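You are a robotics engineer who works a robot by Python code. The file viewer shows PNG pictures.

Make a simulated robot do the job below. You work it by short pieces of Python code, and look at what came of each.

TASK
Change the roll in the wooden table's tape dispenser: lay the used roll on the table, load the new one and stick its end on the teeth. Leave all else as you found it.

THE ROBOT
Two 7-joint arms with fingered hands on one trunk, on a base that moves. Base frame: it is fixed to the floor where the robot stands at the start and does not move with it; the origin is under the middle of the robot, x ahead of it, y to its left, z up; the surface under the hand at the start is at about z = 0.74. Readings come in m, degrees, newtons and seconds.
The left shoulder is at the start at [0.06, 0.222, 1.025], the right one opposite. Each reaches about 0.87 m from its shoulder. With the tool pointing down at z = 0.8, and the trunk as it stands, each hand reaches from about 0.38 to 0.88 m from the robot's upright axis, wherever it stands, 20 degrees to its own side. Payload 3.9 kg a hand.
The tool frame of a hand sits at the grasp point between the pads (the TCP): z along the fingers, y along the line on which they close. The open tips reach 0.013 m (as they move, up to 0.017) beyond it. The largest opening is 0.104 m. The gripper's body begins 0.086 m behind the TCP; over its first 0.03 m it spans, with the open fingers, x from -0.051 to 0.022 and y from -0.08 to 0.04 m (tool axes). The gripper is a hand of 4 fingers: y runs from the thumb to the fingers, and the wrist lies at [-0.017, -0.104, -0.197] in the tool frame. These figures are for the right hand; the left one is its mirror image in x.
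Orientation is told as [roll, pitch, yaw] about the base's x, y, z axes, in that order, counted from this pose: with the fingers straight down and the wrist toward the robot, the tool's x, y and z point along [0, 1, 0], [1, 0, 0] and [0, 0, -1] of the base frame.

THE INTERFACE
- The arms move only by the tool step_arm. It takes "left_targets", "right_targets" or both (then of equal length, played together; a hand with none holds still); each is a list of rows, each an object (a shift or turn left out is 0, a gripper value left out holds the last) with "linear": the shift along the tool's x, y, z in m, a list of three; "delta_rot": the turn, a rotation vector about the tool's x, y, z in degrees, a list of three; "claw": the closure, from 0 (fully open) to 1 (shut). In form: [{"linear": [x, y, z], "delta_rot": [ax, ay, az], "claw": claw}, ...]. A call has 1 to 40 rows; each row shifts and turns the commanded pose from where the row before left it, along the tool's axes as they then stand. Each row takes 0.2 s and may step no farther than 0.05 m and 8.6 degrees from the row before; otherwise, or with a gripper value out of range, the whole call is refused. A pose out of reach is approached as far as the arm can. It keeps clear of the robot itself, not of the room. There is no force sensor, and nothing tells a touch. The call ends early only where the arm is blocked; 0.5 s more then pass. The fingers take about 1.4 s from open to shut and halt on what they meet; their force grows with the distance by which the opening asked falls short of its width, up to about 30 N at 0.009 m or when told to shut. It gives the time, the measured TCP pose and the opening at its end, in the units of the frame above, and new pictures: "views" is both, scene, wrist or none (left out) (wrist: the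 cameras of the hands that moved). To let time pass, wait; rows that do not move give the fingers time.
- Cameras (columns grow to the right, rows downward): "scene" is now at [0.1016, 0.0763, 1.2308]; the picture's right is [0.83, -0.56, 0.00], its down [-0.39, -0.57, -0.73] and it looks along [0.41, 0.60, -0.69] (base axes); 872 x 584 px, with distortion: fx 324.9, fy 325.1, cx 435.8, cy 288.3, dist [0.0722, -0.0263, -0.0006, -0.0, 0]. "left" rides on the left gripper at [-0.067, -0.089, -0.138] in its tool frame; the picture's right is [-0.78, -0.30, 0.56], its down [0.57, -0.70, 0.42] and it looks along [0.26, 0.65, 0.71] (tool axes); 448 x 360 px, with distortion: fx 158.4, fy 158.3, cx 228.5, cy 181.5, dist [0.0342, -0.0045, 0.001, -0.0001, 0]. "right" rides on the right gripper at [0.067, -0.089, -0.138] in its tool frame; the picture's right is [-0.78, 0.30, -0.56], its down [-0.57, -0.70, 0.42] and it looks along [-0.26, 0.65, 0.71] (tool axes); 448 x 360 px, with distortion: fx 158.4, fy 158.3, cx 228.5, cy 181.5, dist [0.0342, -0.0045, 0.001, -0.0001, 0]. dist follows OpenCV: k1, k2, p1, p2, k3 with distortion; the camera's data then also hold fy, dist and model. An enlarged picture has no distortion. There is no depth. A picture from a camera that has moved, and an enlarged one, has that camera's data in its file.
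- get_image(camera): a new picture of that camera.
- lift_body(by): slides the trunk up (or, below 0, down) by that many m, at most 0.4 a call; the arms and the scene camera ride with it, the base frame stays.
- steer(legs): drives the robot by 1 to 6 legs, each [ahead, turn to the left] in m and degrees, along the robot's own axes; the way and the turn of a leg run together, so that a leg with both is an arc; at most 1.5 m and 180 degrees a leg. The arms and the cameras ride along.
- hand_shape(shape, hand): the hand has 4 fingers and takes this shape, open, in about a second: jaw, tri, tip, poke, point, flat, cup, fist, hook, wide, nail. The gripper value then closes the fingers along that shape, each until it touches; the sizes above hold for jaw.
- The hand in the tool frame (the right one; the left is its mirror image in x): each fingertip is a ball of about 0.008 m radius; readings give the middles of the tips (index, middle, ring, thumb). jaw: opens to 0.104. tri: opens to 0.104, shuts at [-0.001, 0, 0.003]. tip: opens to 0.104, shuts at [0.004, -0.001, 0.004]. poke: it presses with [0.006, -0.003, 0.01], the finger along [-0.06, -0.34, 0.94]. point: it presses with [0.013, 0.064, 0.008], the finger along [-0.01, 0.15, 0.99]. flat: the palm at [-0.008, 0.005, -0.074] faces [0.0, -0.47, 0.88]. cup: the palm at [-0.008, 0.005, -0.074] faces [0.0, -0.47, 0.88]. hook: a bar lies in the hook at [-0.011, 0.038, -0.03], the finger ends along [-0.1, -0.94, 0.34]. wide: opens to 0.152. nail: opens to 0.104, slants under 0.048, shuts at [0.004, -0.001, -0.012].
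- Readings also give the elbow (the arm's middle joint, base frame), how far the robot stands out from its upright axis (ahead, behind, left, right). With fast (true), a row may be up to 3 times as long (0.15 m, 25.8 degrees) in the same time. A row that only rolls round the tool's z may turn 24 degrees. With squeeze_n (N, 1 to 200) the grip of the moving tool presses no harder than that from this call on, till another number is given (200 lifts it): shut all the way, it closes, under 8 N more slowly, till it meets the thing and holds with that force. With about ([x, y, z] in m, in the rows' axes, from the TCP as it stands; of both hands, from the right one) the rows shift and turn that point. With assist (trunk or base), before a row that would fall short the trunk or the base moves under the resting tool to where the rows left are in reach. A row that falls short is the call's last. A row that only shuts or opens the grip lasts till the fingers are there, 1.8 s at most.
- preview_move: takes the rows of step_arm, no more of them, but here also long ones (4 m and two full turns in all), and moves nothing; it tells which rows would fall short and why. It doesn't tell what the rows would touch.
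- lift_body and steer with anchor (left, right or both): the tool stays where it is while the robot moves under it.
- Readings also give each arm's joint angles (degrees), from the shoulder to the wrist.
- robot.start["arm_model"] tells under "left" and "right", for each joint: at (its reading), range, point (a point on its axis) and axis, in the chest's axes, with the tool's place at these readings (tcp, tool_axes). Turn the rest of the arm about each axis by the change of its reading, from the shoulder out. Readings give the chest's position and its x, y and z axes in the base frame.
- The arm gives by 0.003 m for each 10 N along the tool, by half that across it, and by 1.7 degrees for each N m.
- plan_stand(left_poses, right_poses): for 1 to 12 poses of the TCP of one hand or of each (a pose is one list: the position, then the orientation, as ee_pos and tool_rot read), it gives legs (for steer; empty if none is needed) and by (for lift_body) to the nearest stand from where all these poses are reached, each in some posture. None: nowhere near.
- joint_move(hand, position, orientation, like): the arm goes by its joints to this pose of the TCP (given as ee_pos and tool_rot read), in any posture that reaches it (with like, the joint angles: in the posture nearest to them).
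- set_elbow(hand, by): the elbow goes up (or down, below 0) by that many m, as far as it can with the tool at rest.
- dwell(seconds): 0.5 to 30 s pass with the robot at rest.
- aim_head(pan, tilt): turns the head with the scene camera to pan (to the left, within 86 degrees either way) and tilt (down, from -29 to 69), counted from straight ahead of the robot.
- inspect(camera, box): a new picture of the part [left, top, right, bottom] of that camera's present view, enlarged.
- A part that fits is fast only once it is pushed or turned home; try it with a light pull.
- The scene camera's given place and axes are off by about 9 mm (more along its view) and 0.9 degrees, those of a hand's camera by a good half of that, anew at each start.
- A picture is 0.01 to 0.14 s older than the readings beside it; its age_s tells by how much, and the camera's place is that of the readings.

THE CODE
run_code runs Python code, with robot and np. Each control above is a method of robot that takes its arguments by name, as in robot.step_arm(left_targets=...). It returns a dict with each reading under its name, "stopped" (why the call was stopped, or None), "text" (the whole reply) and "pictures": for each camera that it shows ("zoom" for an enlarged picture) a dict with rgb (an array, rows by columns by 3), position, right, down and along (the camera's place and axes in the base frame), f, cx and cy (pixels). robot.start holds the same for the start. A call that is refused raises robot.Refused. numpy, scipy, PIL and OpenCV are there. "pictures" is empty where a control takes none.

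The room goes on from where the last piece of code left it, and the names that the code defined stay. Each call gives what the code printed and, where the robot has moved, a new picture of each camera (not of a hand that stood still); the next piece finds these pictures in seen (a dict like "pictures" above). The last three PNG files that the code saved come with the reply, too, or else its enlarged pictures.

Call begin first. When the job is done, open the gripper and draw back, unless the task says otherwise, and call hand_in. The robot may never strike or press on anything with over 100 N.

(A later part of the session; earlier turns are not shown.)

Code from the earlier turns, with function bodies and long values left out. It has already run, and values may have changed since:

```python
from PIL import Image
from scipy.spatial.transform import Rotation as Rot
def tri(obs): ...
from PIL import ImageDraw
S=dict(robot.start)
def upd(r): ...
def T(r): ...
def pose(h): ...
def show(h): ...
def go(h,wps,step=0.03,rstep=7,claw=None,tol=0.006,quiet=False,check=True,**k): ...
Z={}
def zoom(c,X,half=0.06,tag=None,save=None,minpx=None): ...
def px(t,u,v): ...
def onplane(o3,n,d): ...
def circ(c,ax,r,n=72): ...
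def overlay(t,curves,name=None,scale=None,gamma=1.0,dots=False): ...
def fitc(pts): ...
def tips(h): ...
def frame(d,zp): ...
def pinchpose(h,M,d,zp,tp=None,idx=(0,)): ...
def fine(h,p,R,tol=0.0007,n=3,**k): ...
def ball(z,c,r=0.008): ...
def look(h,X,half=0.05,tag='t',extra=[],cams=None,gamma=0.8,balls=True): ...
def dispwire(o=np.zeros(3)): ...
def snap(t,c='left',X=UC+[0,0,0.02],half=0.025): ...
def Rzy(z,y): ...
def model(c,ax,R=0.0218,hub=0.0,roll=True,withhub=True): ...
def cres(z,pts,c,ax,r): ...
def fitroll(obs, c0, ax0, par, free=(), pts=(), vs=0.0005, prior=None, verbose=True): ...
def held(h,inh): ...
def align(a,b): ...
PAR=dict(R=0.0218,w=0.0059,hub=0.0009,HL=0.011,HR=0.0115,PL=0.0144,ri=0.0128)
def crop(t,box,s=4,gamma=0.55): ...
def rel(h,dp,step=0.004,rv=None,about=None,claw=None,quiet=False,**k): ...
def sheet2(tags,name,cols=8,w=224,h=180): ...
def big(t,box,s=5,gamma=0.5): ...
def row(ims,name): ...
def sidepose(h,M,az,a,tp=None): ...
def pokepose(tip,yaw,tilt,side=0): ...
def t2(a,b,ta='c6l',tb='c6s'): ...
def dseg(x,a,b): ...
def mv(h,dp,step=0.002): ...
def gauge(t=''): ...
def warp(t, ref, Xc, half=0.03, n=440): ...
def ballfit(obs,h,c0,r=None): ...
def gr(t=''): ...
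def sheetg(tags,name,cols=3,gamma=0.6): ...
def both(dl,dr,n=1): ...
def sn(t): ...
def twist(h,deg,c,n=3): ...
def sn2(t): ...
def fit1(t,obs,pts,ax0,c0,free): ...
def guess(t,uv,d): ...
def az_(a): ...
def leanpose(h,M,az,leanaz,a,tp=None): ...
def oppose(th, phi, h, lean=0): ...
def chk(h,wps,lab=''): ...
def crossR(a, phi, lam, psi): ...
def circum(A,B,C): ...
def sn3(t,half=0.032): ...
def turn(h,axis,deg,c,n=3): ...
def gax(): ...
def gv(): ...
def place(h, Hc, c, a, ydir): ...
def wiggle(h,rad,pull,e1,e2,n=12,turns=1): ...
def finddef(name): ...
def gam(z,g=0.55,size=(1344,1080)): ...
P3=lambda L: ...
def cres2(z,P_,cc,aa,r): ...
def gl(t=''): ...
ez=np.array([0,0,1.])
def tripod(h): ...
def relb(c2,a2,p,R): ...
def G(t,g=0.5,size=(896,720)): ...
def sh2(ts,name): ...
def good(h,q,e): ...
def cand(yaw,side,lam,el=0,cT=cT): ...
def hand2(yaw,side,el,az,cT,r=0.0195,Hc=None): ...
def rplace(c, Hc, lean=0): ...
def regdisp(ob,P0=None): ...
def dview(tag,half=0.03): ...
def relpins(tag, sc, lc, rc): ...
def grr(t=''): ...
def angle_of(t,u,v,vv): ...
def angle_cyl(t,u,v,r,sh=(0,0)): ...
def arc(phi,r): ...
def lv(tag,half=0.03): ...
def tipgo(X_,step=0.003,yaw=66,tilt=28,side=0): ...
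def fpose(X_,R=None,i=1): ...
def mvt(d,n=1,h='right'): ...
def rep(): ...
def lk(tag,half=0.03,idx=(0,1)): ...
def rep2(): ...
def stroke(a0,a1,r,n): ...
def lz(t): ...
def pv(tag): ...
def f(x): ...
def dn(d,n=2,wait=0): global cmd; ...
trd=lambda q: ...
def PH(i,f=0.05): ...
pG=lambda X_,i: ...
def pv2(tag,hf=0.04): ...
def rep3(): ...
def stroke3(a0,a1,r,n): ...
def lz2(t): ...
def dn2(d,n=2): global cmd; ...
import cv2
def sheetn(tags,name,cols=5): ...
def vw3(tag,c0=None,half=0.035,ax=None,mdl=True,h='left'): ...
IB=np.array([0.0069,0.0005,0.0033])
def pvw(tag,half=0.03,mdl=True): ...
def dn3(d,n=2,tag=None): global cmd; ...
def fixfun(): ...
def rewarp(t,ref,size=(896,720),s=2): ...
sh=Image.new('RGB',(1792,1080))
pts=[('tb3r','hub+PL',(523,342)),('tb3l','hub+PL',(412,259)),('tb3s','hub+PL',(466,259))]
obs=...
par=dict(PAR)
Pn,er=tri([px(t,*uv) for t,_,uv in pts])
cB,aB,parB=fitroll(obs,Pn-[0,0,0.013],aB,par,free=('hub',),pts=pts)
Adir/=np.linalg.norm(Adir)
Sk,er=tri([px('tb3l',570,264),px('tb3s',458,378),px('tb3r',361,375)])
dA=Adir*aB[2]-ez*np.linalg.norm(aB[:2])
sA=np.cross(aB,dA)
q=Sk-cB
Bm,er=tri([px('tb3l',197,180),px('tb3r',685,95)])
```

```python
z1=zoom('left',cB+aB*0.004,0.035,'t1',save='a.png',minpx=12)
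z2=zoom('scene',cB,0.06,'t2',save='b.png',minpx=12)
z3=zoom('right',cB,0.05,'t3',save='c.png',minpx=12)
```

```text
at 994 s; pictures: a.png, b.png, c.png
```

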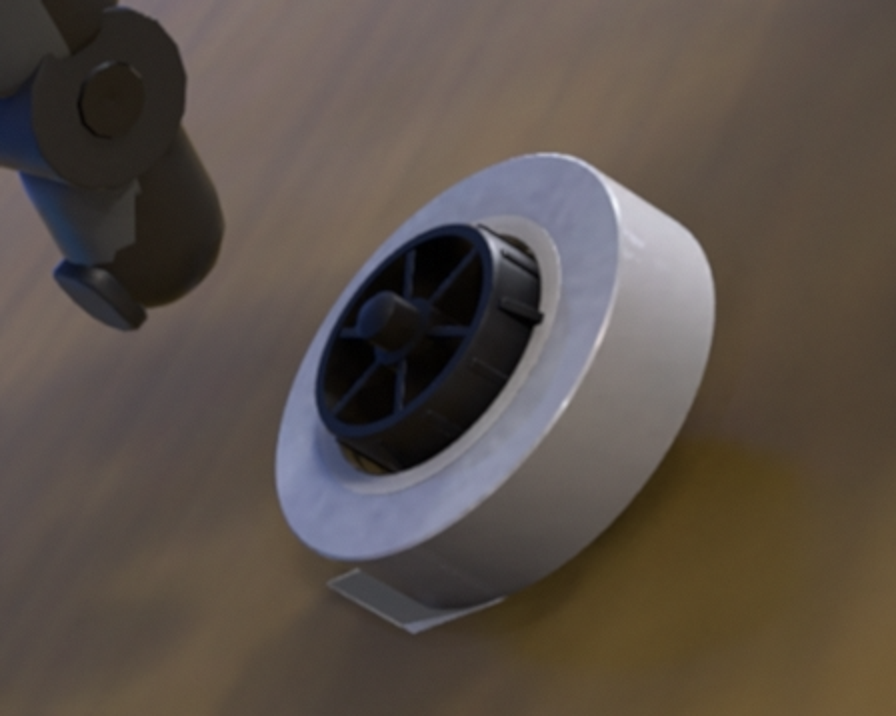

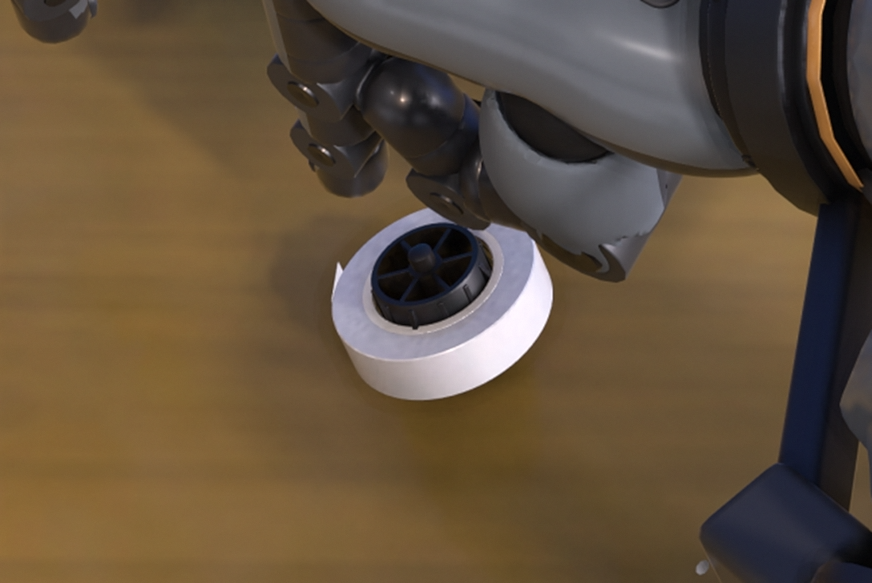

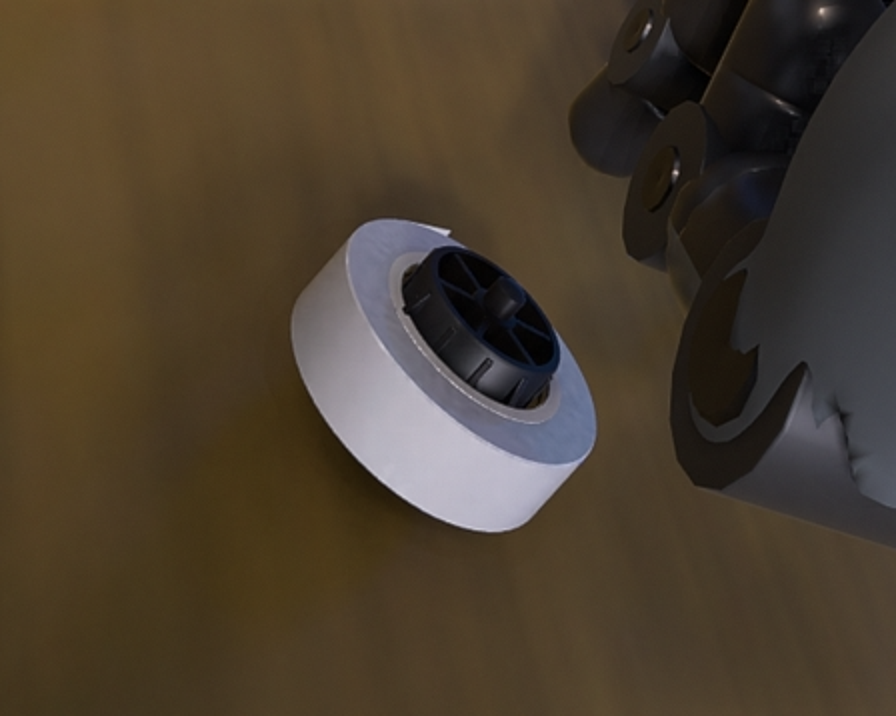

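```python
def dirv(d): return np.array([np.cos(np.radians(d)),np.sin(np.radians(d)),0.])
Ppin=cB-aB*0.0152
print('P',Ppin)
def ballpt(c,a,phi,r=0.0085,ax=0.0175):
    d=dirv(phi); 
    # body direction whose projection, when untilted, is d
    k=np.cross(ez,a); s=np.linalg.norm(k); Rt=Rot.from_rotvec(k/s*np.arcsin(s)).as_matrix()
    return c+a*ax+Rt@d*r
b0=ballpt(cB,aB,10); print('b0',b0)
p,R=pose('right'); print('ball now',p+R@IB)
Rn=T([-5,-22,56])
tgt=b0+np.array([0,0,0.005])-Rn@IB
go('right',[(np.array([tgt[0],tgt[1],p[2]]),Rn)],step=0.006)
fine('right',tgt,Rn,step=0.004)
p,R=pose('right'); print('ball',p+R@IB)
z1=zoom('left',cB+aB*0.008,0.03,'t1',save='a.png',minpx=12)
z3=zoom('right',cB+aB*0.008,0.035,'t3',save='c.png',minpx=12)
```

```text
P [0.6472 0.1096 0.7413]
b0 [0.6623 0.1211 0.7693]
ball now [0.6583 0.1316 0.791 ]
right pos [0.6693 0.1153 0.7951] rpy [ -5.3 -22.   56.1] gap 0.0 q [21.7, 36.4, -50.1, 115.0, 25.6, -39.0, 10.8] elbow [ 0.3416 -0.2884  0.9051] t 995.0
right pos [0.6669 0.1169 0.7774] rpy [ -4.8 -22.1  55.9] gap 0.0 q [20.8, 35.6, -50.9, 112.7, 25.2, -36.8, 10.1] elbow [ 0.3366 -0.2867  0.8988] t 997.6
ball [0.6625 0.1222 0.774 ]
at 998 s; pictures: scene, right, a.png, c.png
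```

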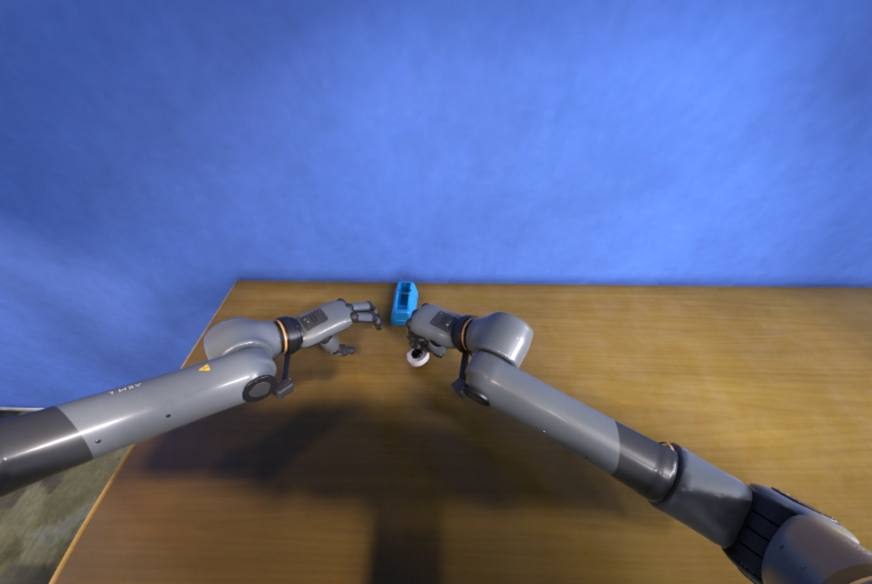

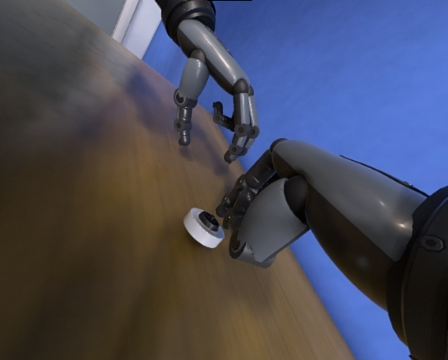

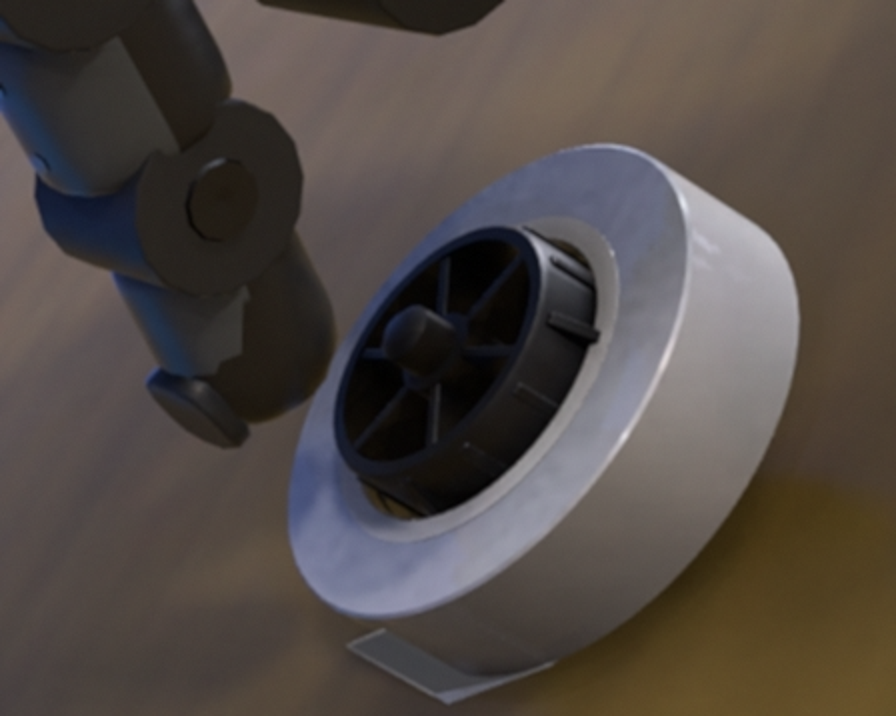

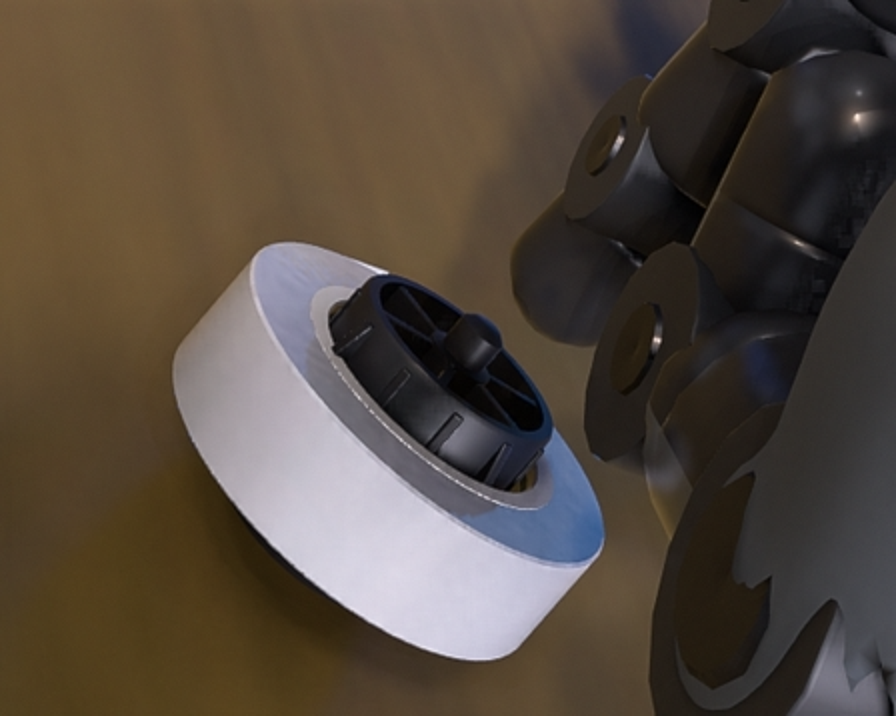

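```python
def rb():
    p,R=pose('right'); return p+R@IB
mvt([0,-0.0008,-0.0035],2); print(rb())
z1=zoom('left',cB+aB*0.008,0.03,'t1',save='a.png',minpx=12)
mvt([0,0,-0.0012],1); print(rb())
z1=zoom('left',cB+aB*0.008,0.03,'t2',save='b.png',minpx=12)
z3=zoom('right',cB+aB*0.008,0.035,'t3',save='c.png',minpx=12)
```

```text
[0.6633 0.1212 0.7698]
[0.6627 0.1211 0.7699]
at 999 s; pictures: scene, right, a.png, b.png, c.png
```

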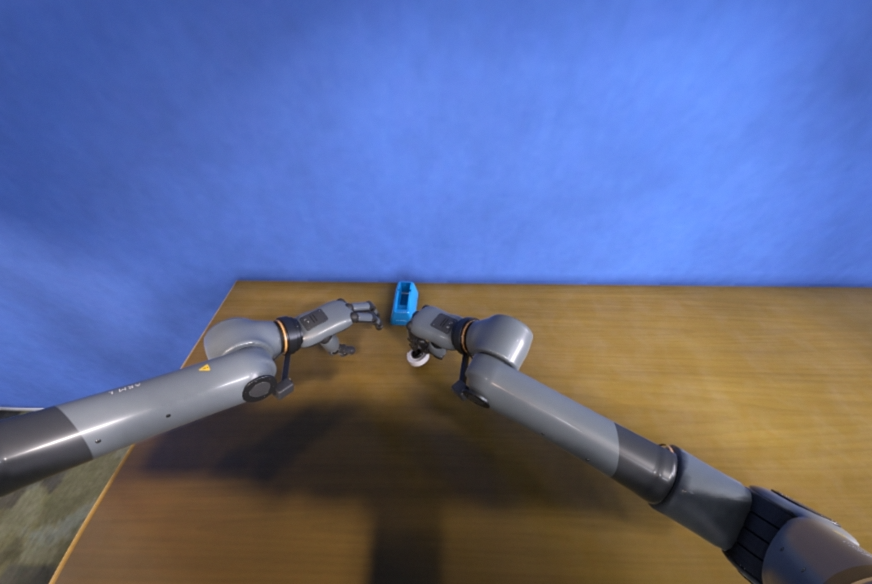

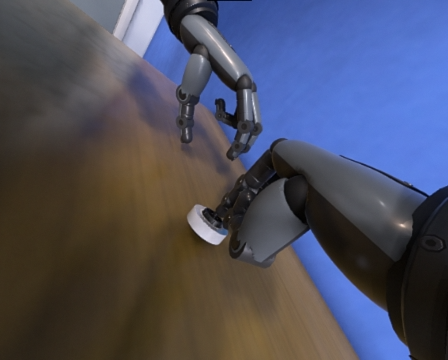

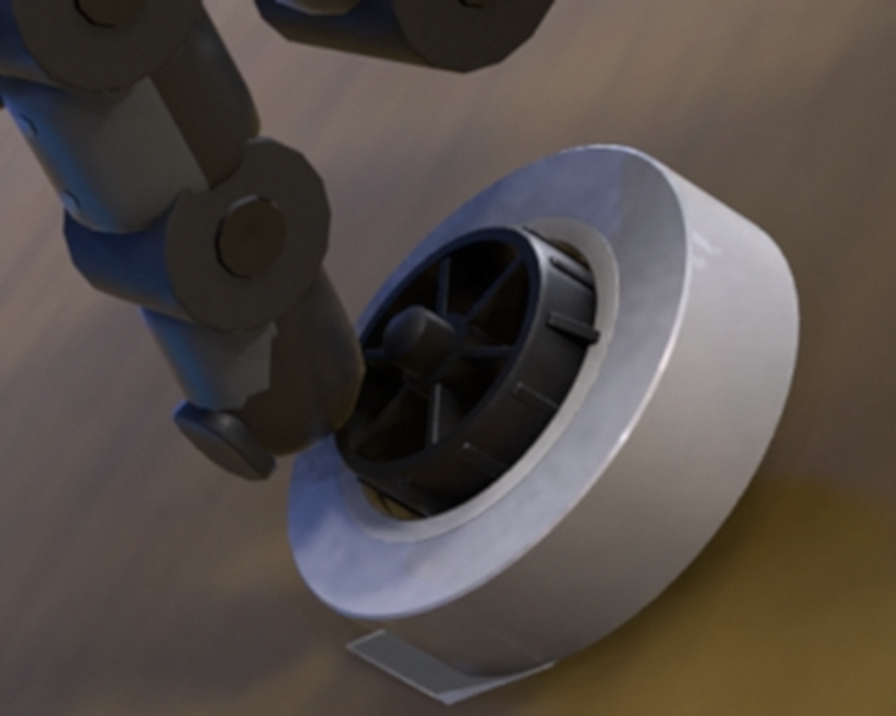

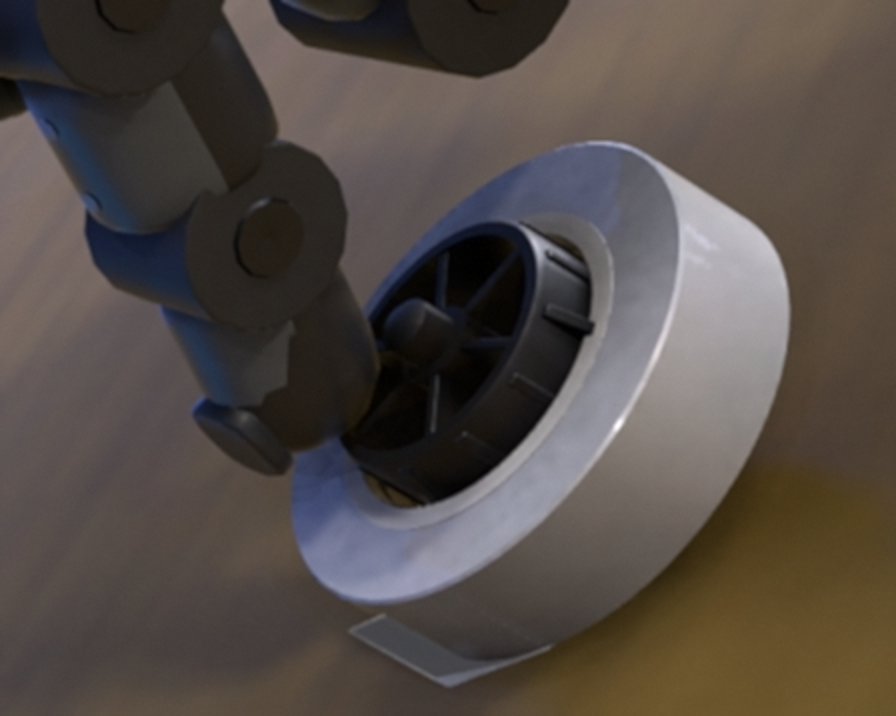

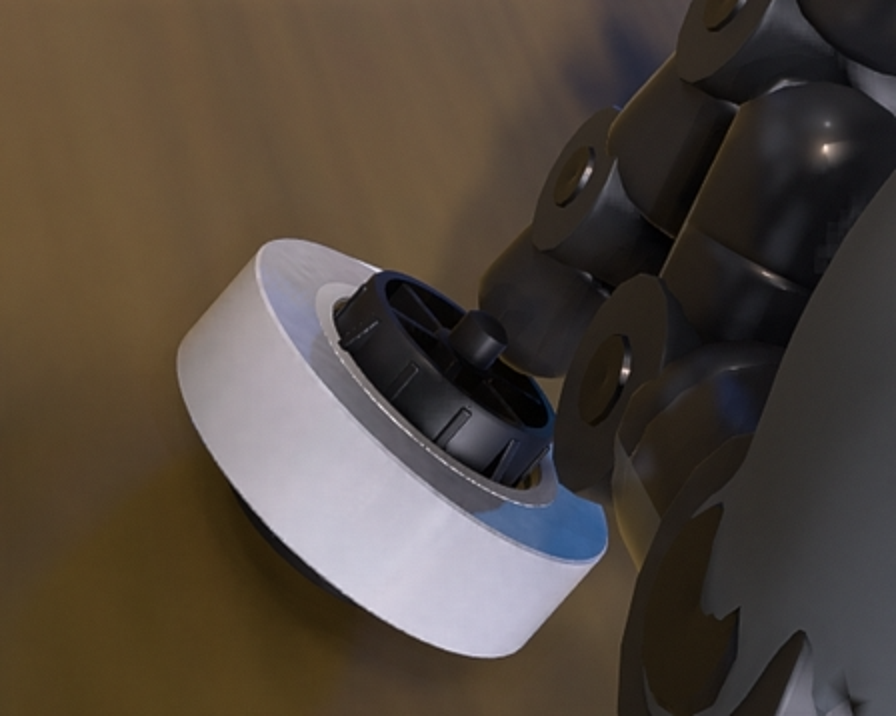

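```python
mvt([0.0014,-0.002,-0.0005],2); print(rb())
mvt([0.0012,-0.002,-0.0004],2); print(rb())
z1=zoom('left',cB+aB*0.008,0.03,'t1',save='a.png',minpx=12)
mvt([0.001,-0.002,-0.0003],2); print(rb())
z1=zoom('left',cB+aB*0.008,0.03,'t2',save='b.png',minpx=12)
z3=zoom('right',cB+aB*0.008,0.035,'t3',save='c.png',minpx=12)
```

```text
[0.6637 0.1183 0.769 ]
[0.6668 0.1164 0.7688]
[0.6666 0.1142 0.7686]
at 1001 s; pictures: scene, right, a.png, b.png, c.png
```

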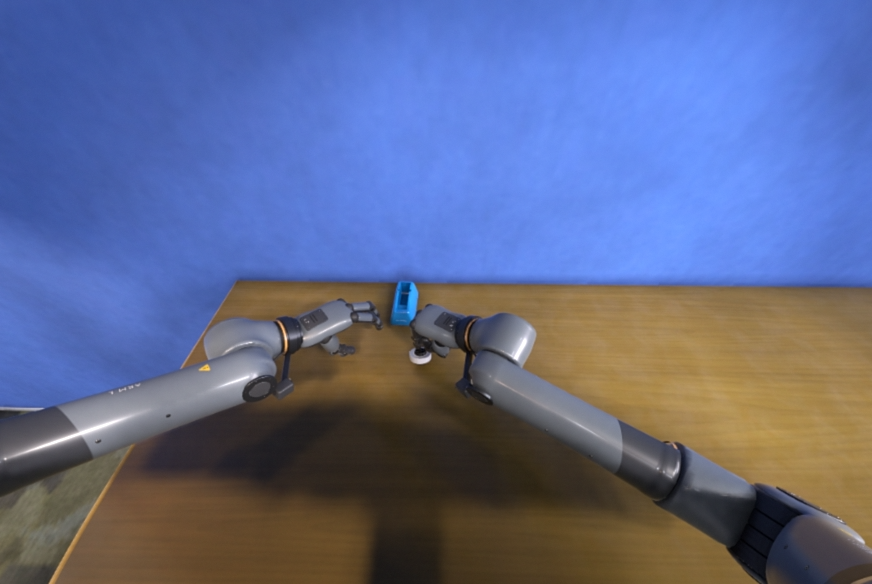

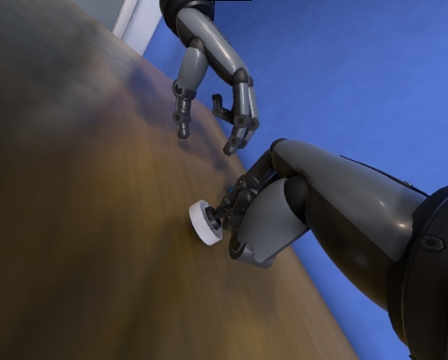

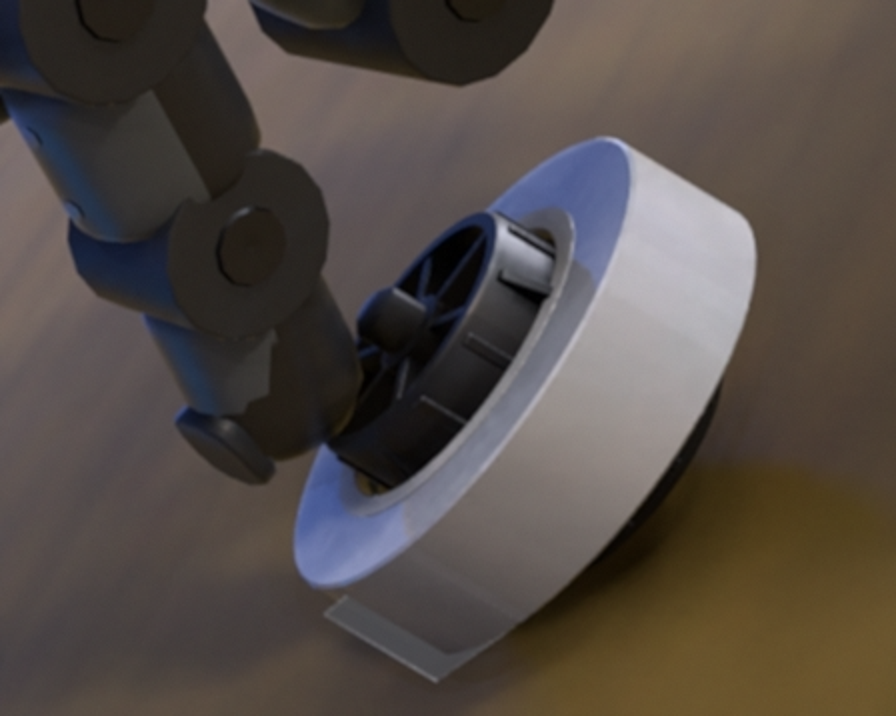

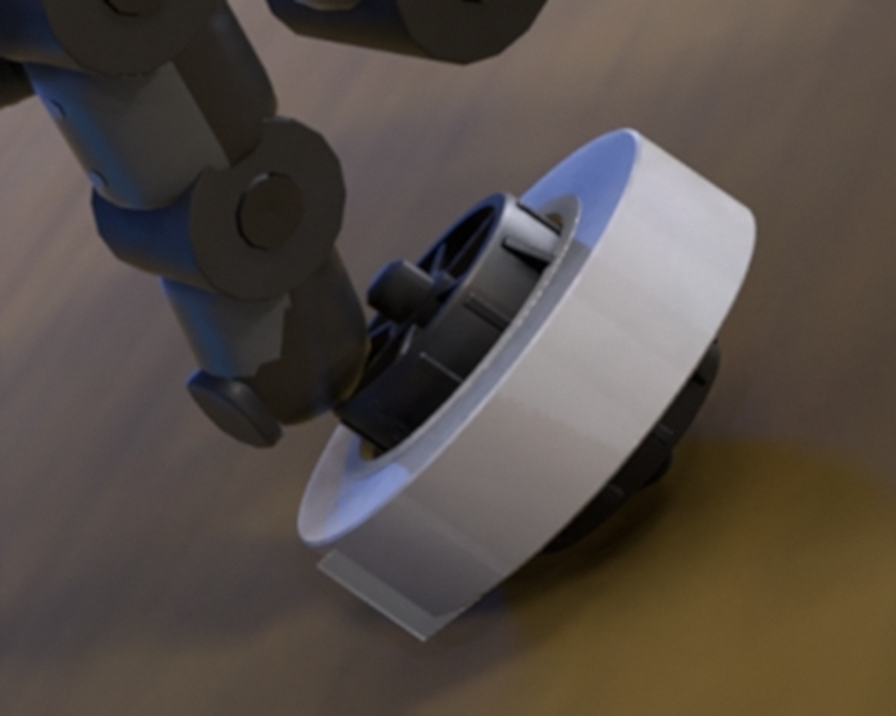

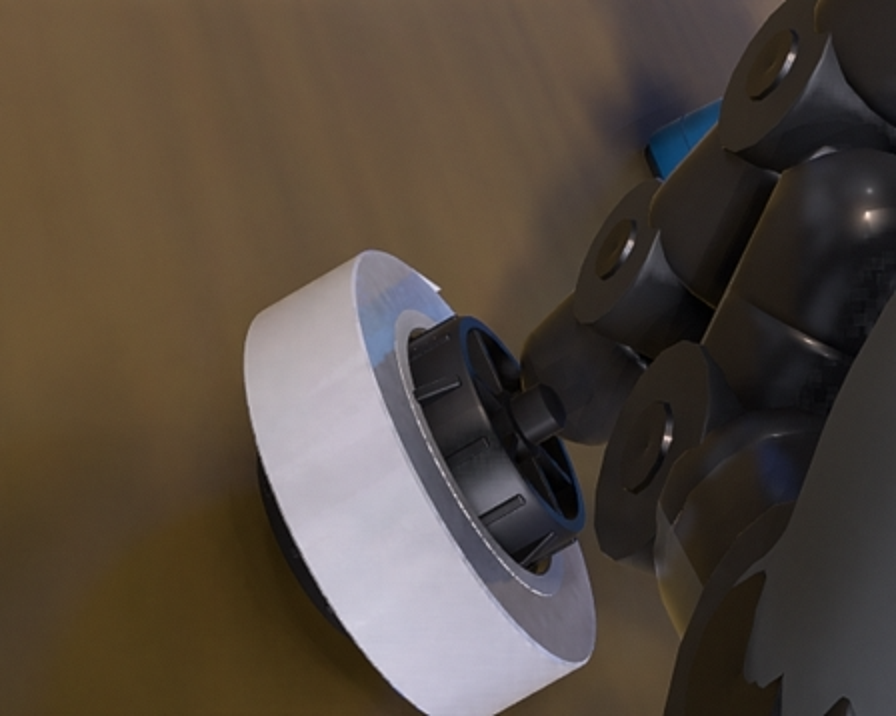

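```python
print(PAR)
obs=[('t2','0.006','R',[(630,130),(640,160),(600,240),(540,330),(460,440),(380,520),(320,545),(298,520),(570,152)]),
     ('t2','-0.006','R',[(755,225),(740,290),(700,365),(620,470),(540,555)]),
     ('t3','0.006','R',[(368,250),(353,285),(365,370),(400,470),(450,560),(510,635),(570,665),(595,635)]),
     ('t3','-0.006','R',[(248,340),(246,400),(270,490),(320,590),(385,680)])]
pts=[('t2','0.0136',(390,287)),('t3','0.0136',(551,408))]
c_,a_,p_=fitroll(obs,Ppin+0.0152*np.array([0.37,0.07,0.924]),[0.37,0.07,0.924],{'R':0.0222},pts=pts)
print('tilt',np.degrees(np.arccos(a_[2])),'az',np.degrees(np.arctan2(a_[1],a_[0])))
b=rb(); d=b-c_; print('ball axial',d@a_,'radial',np.linalg.norm(d-a_*(d@a_)),'az',np.degrees(np.arctan2(*(d-a_*(d@a_))[[1,0]])))
overlay('t2',model(c_,a_,0.0222,hub=-0.0008)+[(ball(Z['t2'],b),(255,0,255))],'a.png')
overlay('t3',model(c_,a_,0.0222,hub=-0.0008)+[(ball(Z['t3'],b),(255,0,255))],'b.png')
```

```text
{'R': 0.0222, 'w': 0.0059, 'hub': 0.0011, 'HL': 0.011, 'HR': 0.0115, 'PL': 0.0144, 'ri': 0.0128}
c [0.6538 0.1092 0.7542] ax [0.3874 0.0377 0.9212] {} rms 2.57 sd [0.46 0.58 0.6  0.17 0.21] {'t2': array([ 0.1, -0.8,  0.9]), 't3': array([-0.1,  0.8, -0.9])}
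tilt 22.904605061297914 az 5.558198334014577
ball axial 0.018422990714736846 radial 0.007599194505014811 az 36.78775376834867
at 1001 s; pictures: a.png, b.png
```

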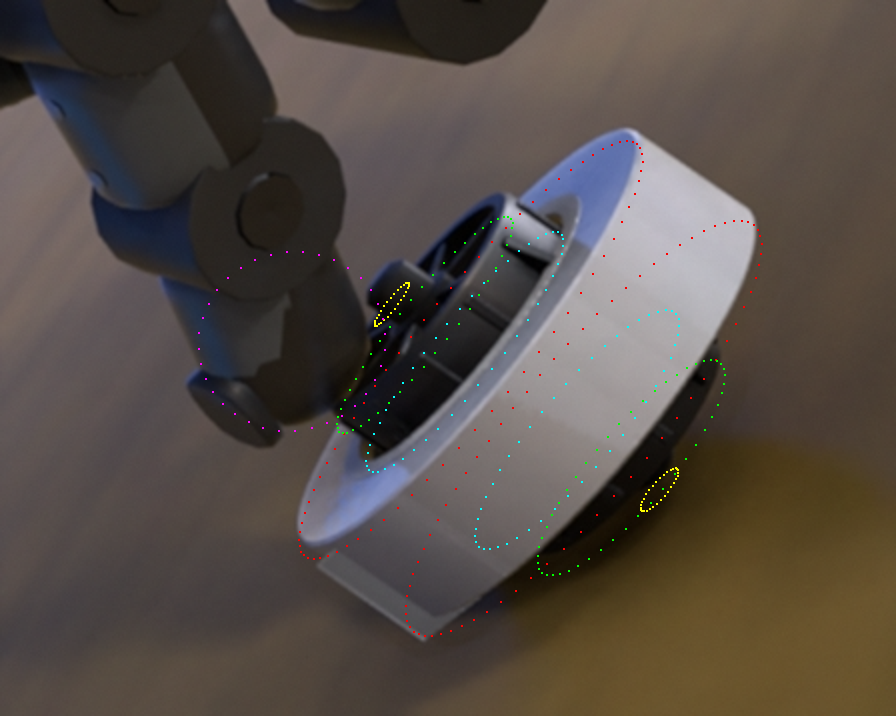

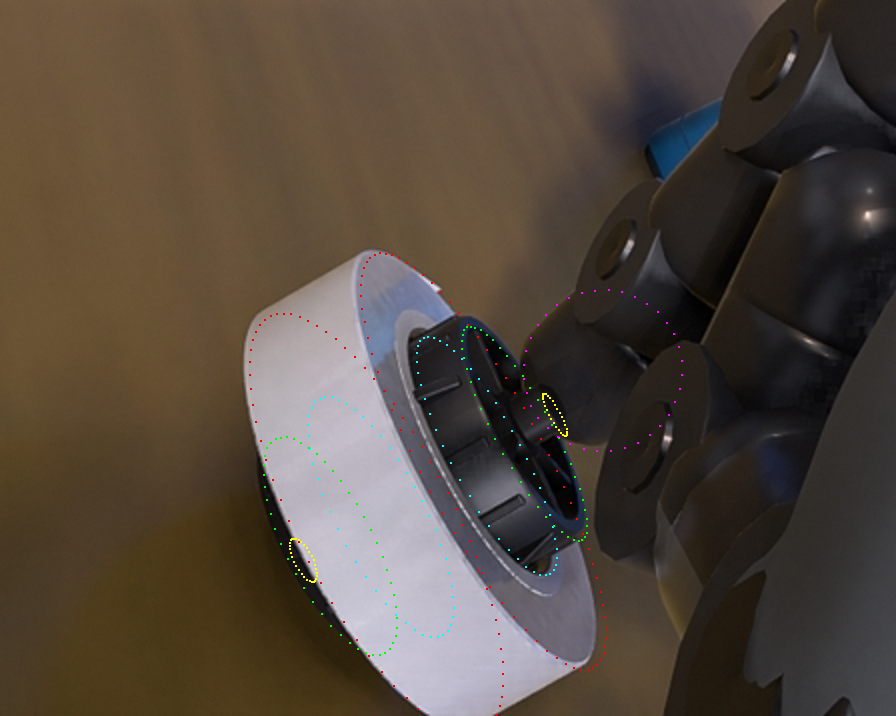

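```python
cB,aB=c_+np.array([0,0,0.001]),a_
Adir=dirv(56)
p_0,R_0=pose('right'); cmd=np.zeros(3)
zoom('left',cB+aB*0.008,0.026,'m0',minpx=12)
fw=dirv(45)
for i in range(3):
    dn3(fw*0.0006+np.array([0,0,-0.003]),2,'m%d'%(i+1))
for i,nm in ((0,'a.png'),(2,'b.png'),(3,'c.png')): overlay('m%d'%i,[],nm)
```

```text
cmd -3.0 lag f/s/z [1.5 1.6 0.6] F [-3. 14.  4.] rot [ 0.2 -0.1  0.2] idx [0.007, 0.0001, 0.0029] t 1002.0 None
cmd -6.0 lag f/s/z [2.4 1.5 2.5] F [ 2. 20. 12.] rot [-0.2 -0.3  0.1] idx [0.007, 0.0001, 0.0029] t 1002.6 None
cmd -9.0 lag f/s/z [3.  0.4 4.8] F [12. 21. 22.] rot [-0.1 -0.4  0. ] idx [0.0067, 0.0011, 0.0035] t 1003.5 None
at 1003 s; pictures: scene, right, a.png, b.png, c.png
```

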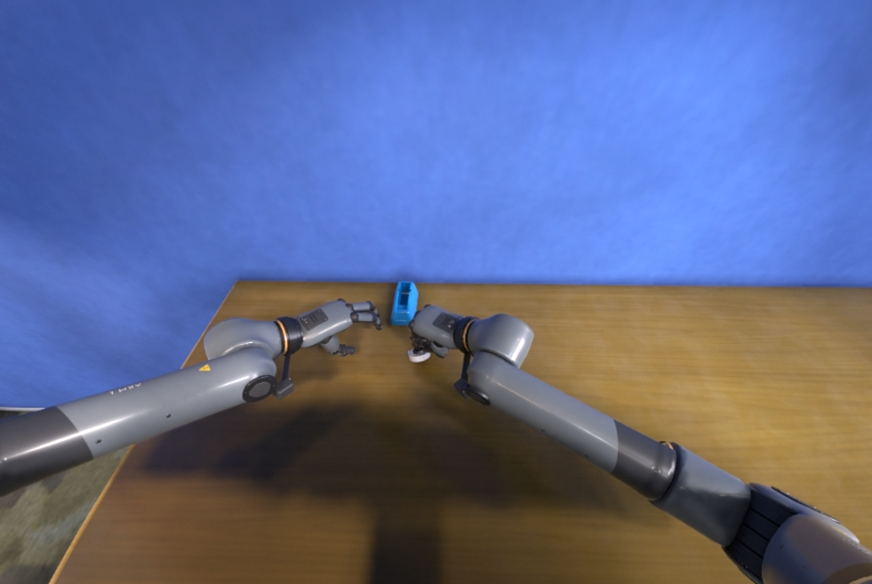

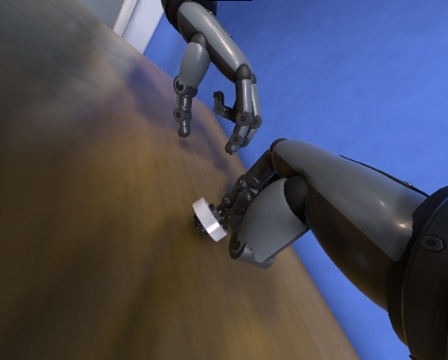

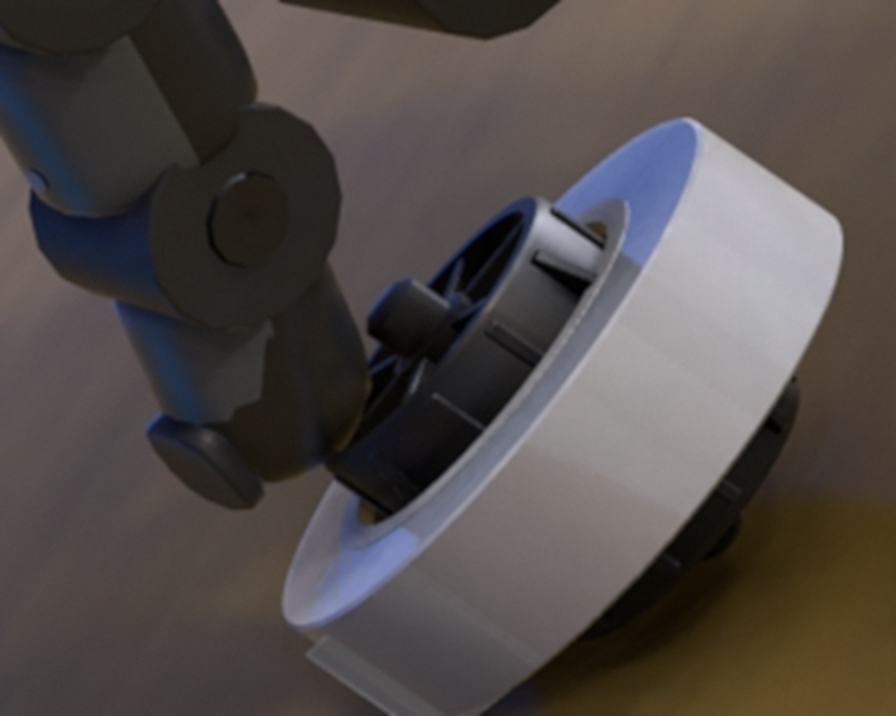

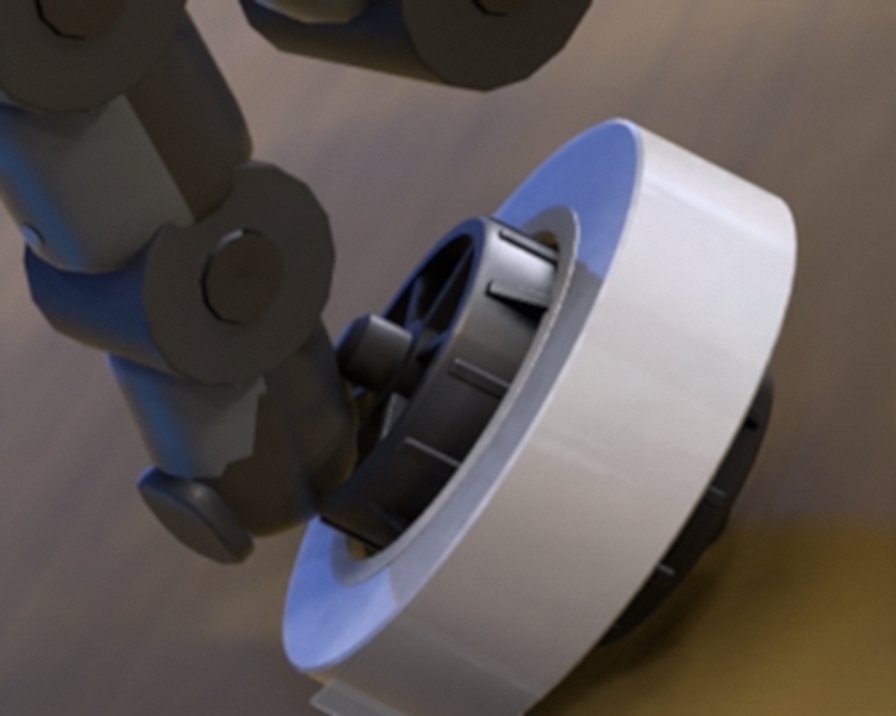

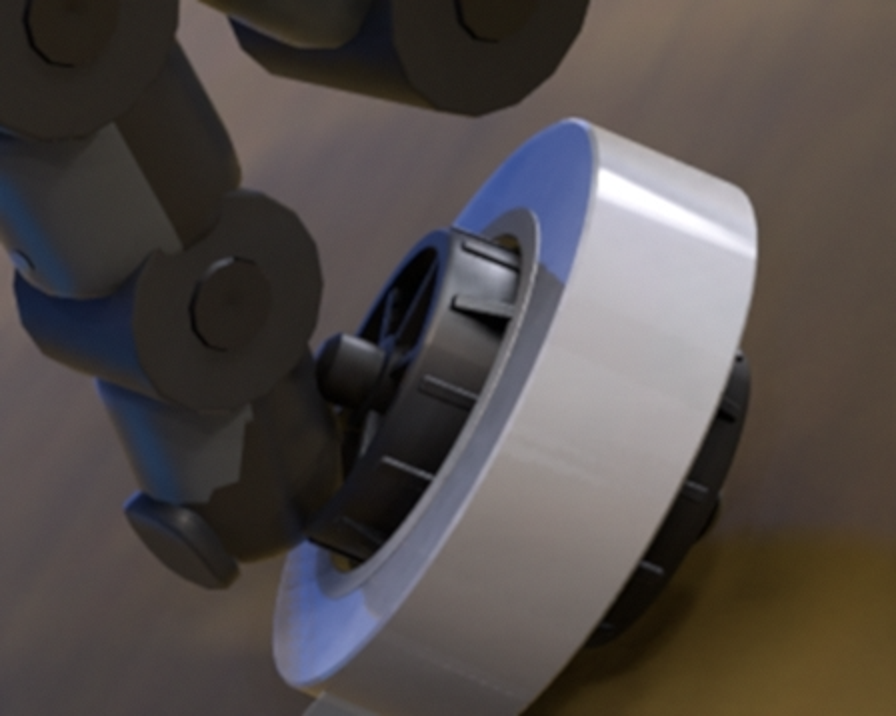

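```python
dn3(-dirv(30)*0.0025+np.array([0,0,0.0015]),2,'m4')
dn3(-dirv(30)*0.0025+np.array([0,0,0.0005]),2,'m5')
z3=zoom('right',cB+aB*0.008,0.035,'t3',save='c.png',minpx=12)
for i,nm in ((4,'a.png'),(5,'b.png')): overlay('m%d'%i,[],nm)
print(rb())
```

```text
cmd -7.5 lag f/s/z [ 2.  -0.6  3.8] F [13. 11. 17.] rot [-0.1 -0.4  0. ] idx [0.007, 0.0023, 0.0034] t 1004.3 None
cmd -7.0 lag f/s/z [ 2.4 -0.9  3. ] F [16. 11. 14.] rot [-0.1 -0.4  0. ] idx [0.007, 0.0023, 0.0034] t 1005.2 None
[0.6657 0.1144 0.7646]
at 1005 s; pictures: scene, right, c.png, a.png, b.png
```

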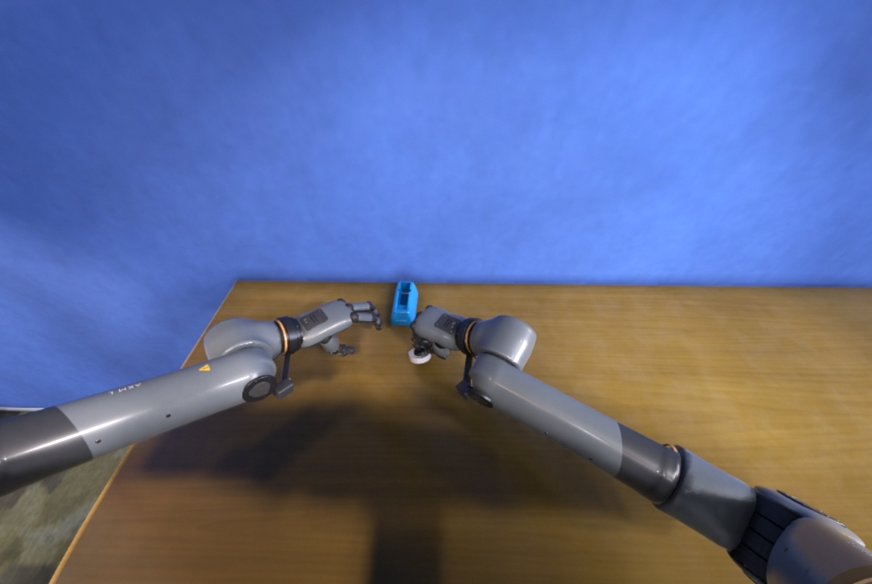

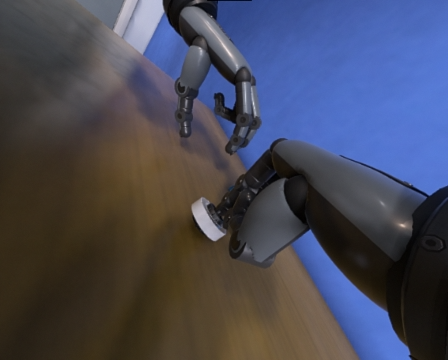

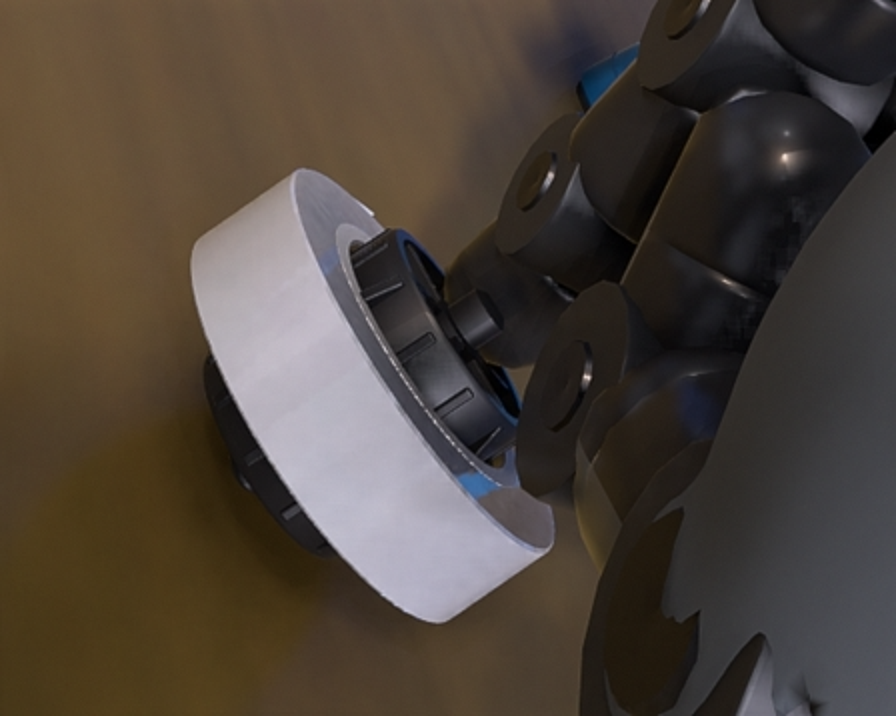

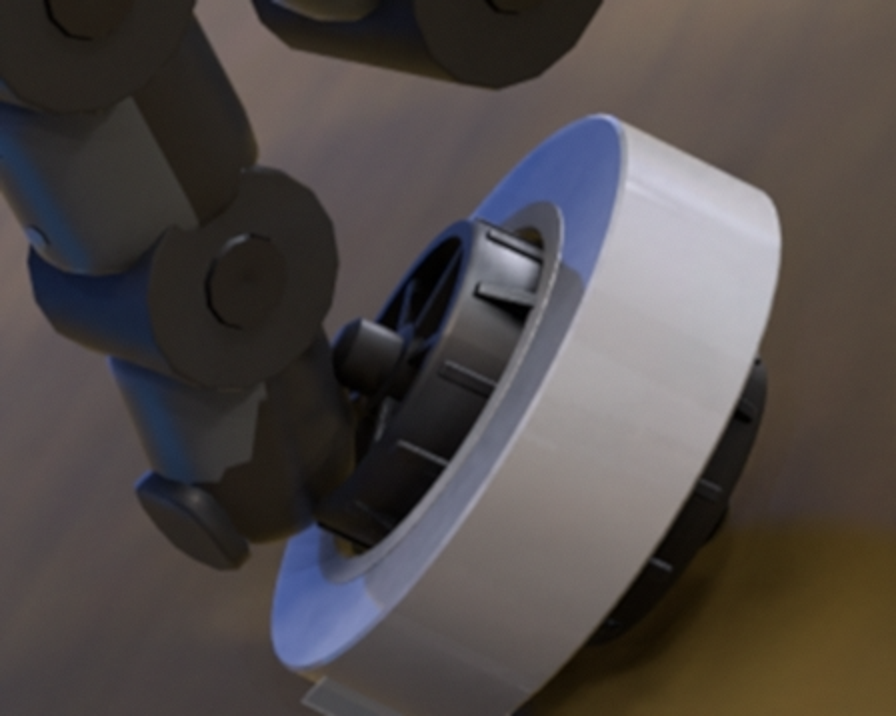

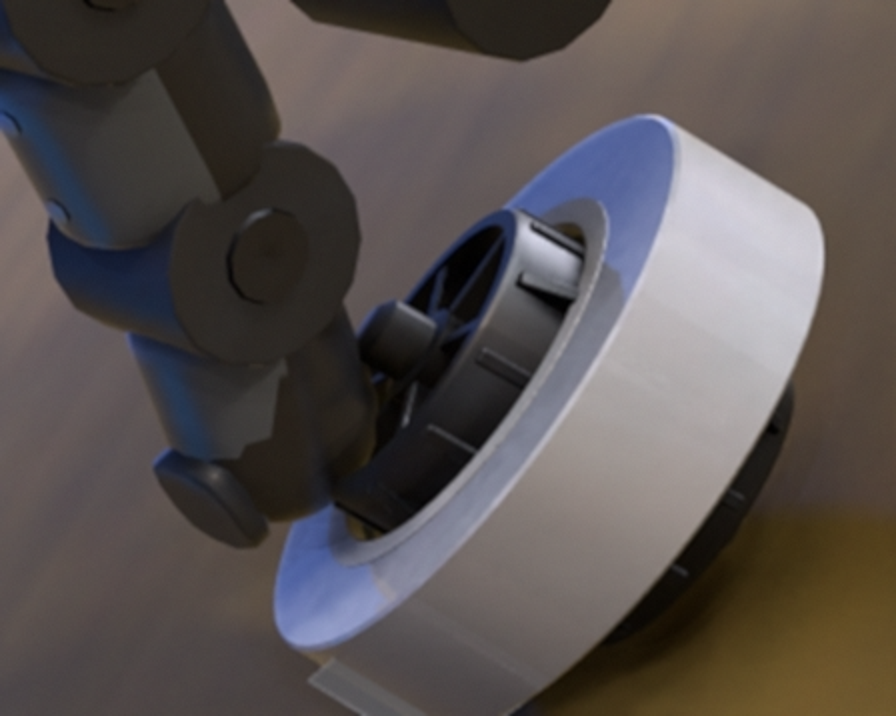

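```python
dn3(np.array([0,0,0.004]),3)
dn3(np.array([-0.001,0.002,0.004]),3)
dn3(np.array([-0.002,0.003,0.004]),3)
mvt([0,0,0.018],3)
upd(robot.dwell(seconds=1.0))
print(S['right_fingertips'])
z1=zoom('left',cB+aB*0.004,0.035,'t1',save='a.png',minpx=12)
z2=zoom('scene',cB,0.045,'t2',save='b.png',minpx=12)
z3=zoom('right',cB,0.04,'t3',save='c.png',minpx=12)
```

```text
cmd -3.0 lag f/s/z [ 1.8 -0.2  1.3] F [8. 9. 7.] rot [-0.3 -0.3 -0.1] idx [0.007, 0.0023, 0.0034] t 1005.9 None
cmd 1.0 lag f/s/z [ 0.4  0.3 -1. ] F [-1.  3. -3.] rot [-0.4 -0.1  0.1] idx [0.0072, 0.0007, 0.0034] t 1006.9 None
cmd 5.0 lag f/s/z [ 0.7 -0.1 -0.6] F [ 2.  3. -1.] rot [-0.3 -0.1  0.1] idx [0.0072, -0.0006, 0.0035] t 1008.0 None
[[0.0072, -0.0006, 0.0035], [-0.0113, -0.0035, -0.0471], [-0.0299, -0.0069, -0.0544], [0.0074, -0.0031, -0.0398]]
at 1010 s; pictures: scene, right, a.png, b.png, c.png
```

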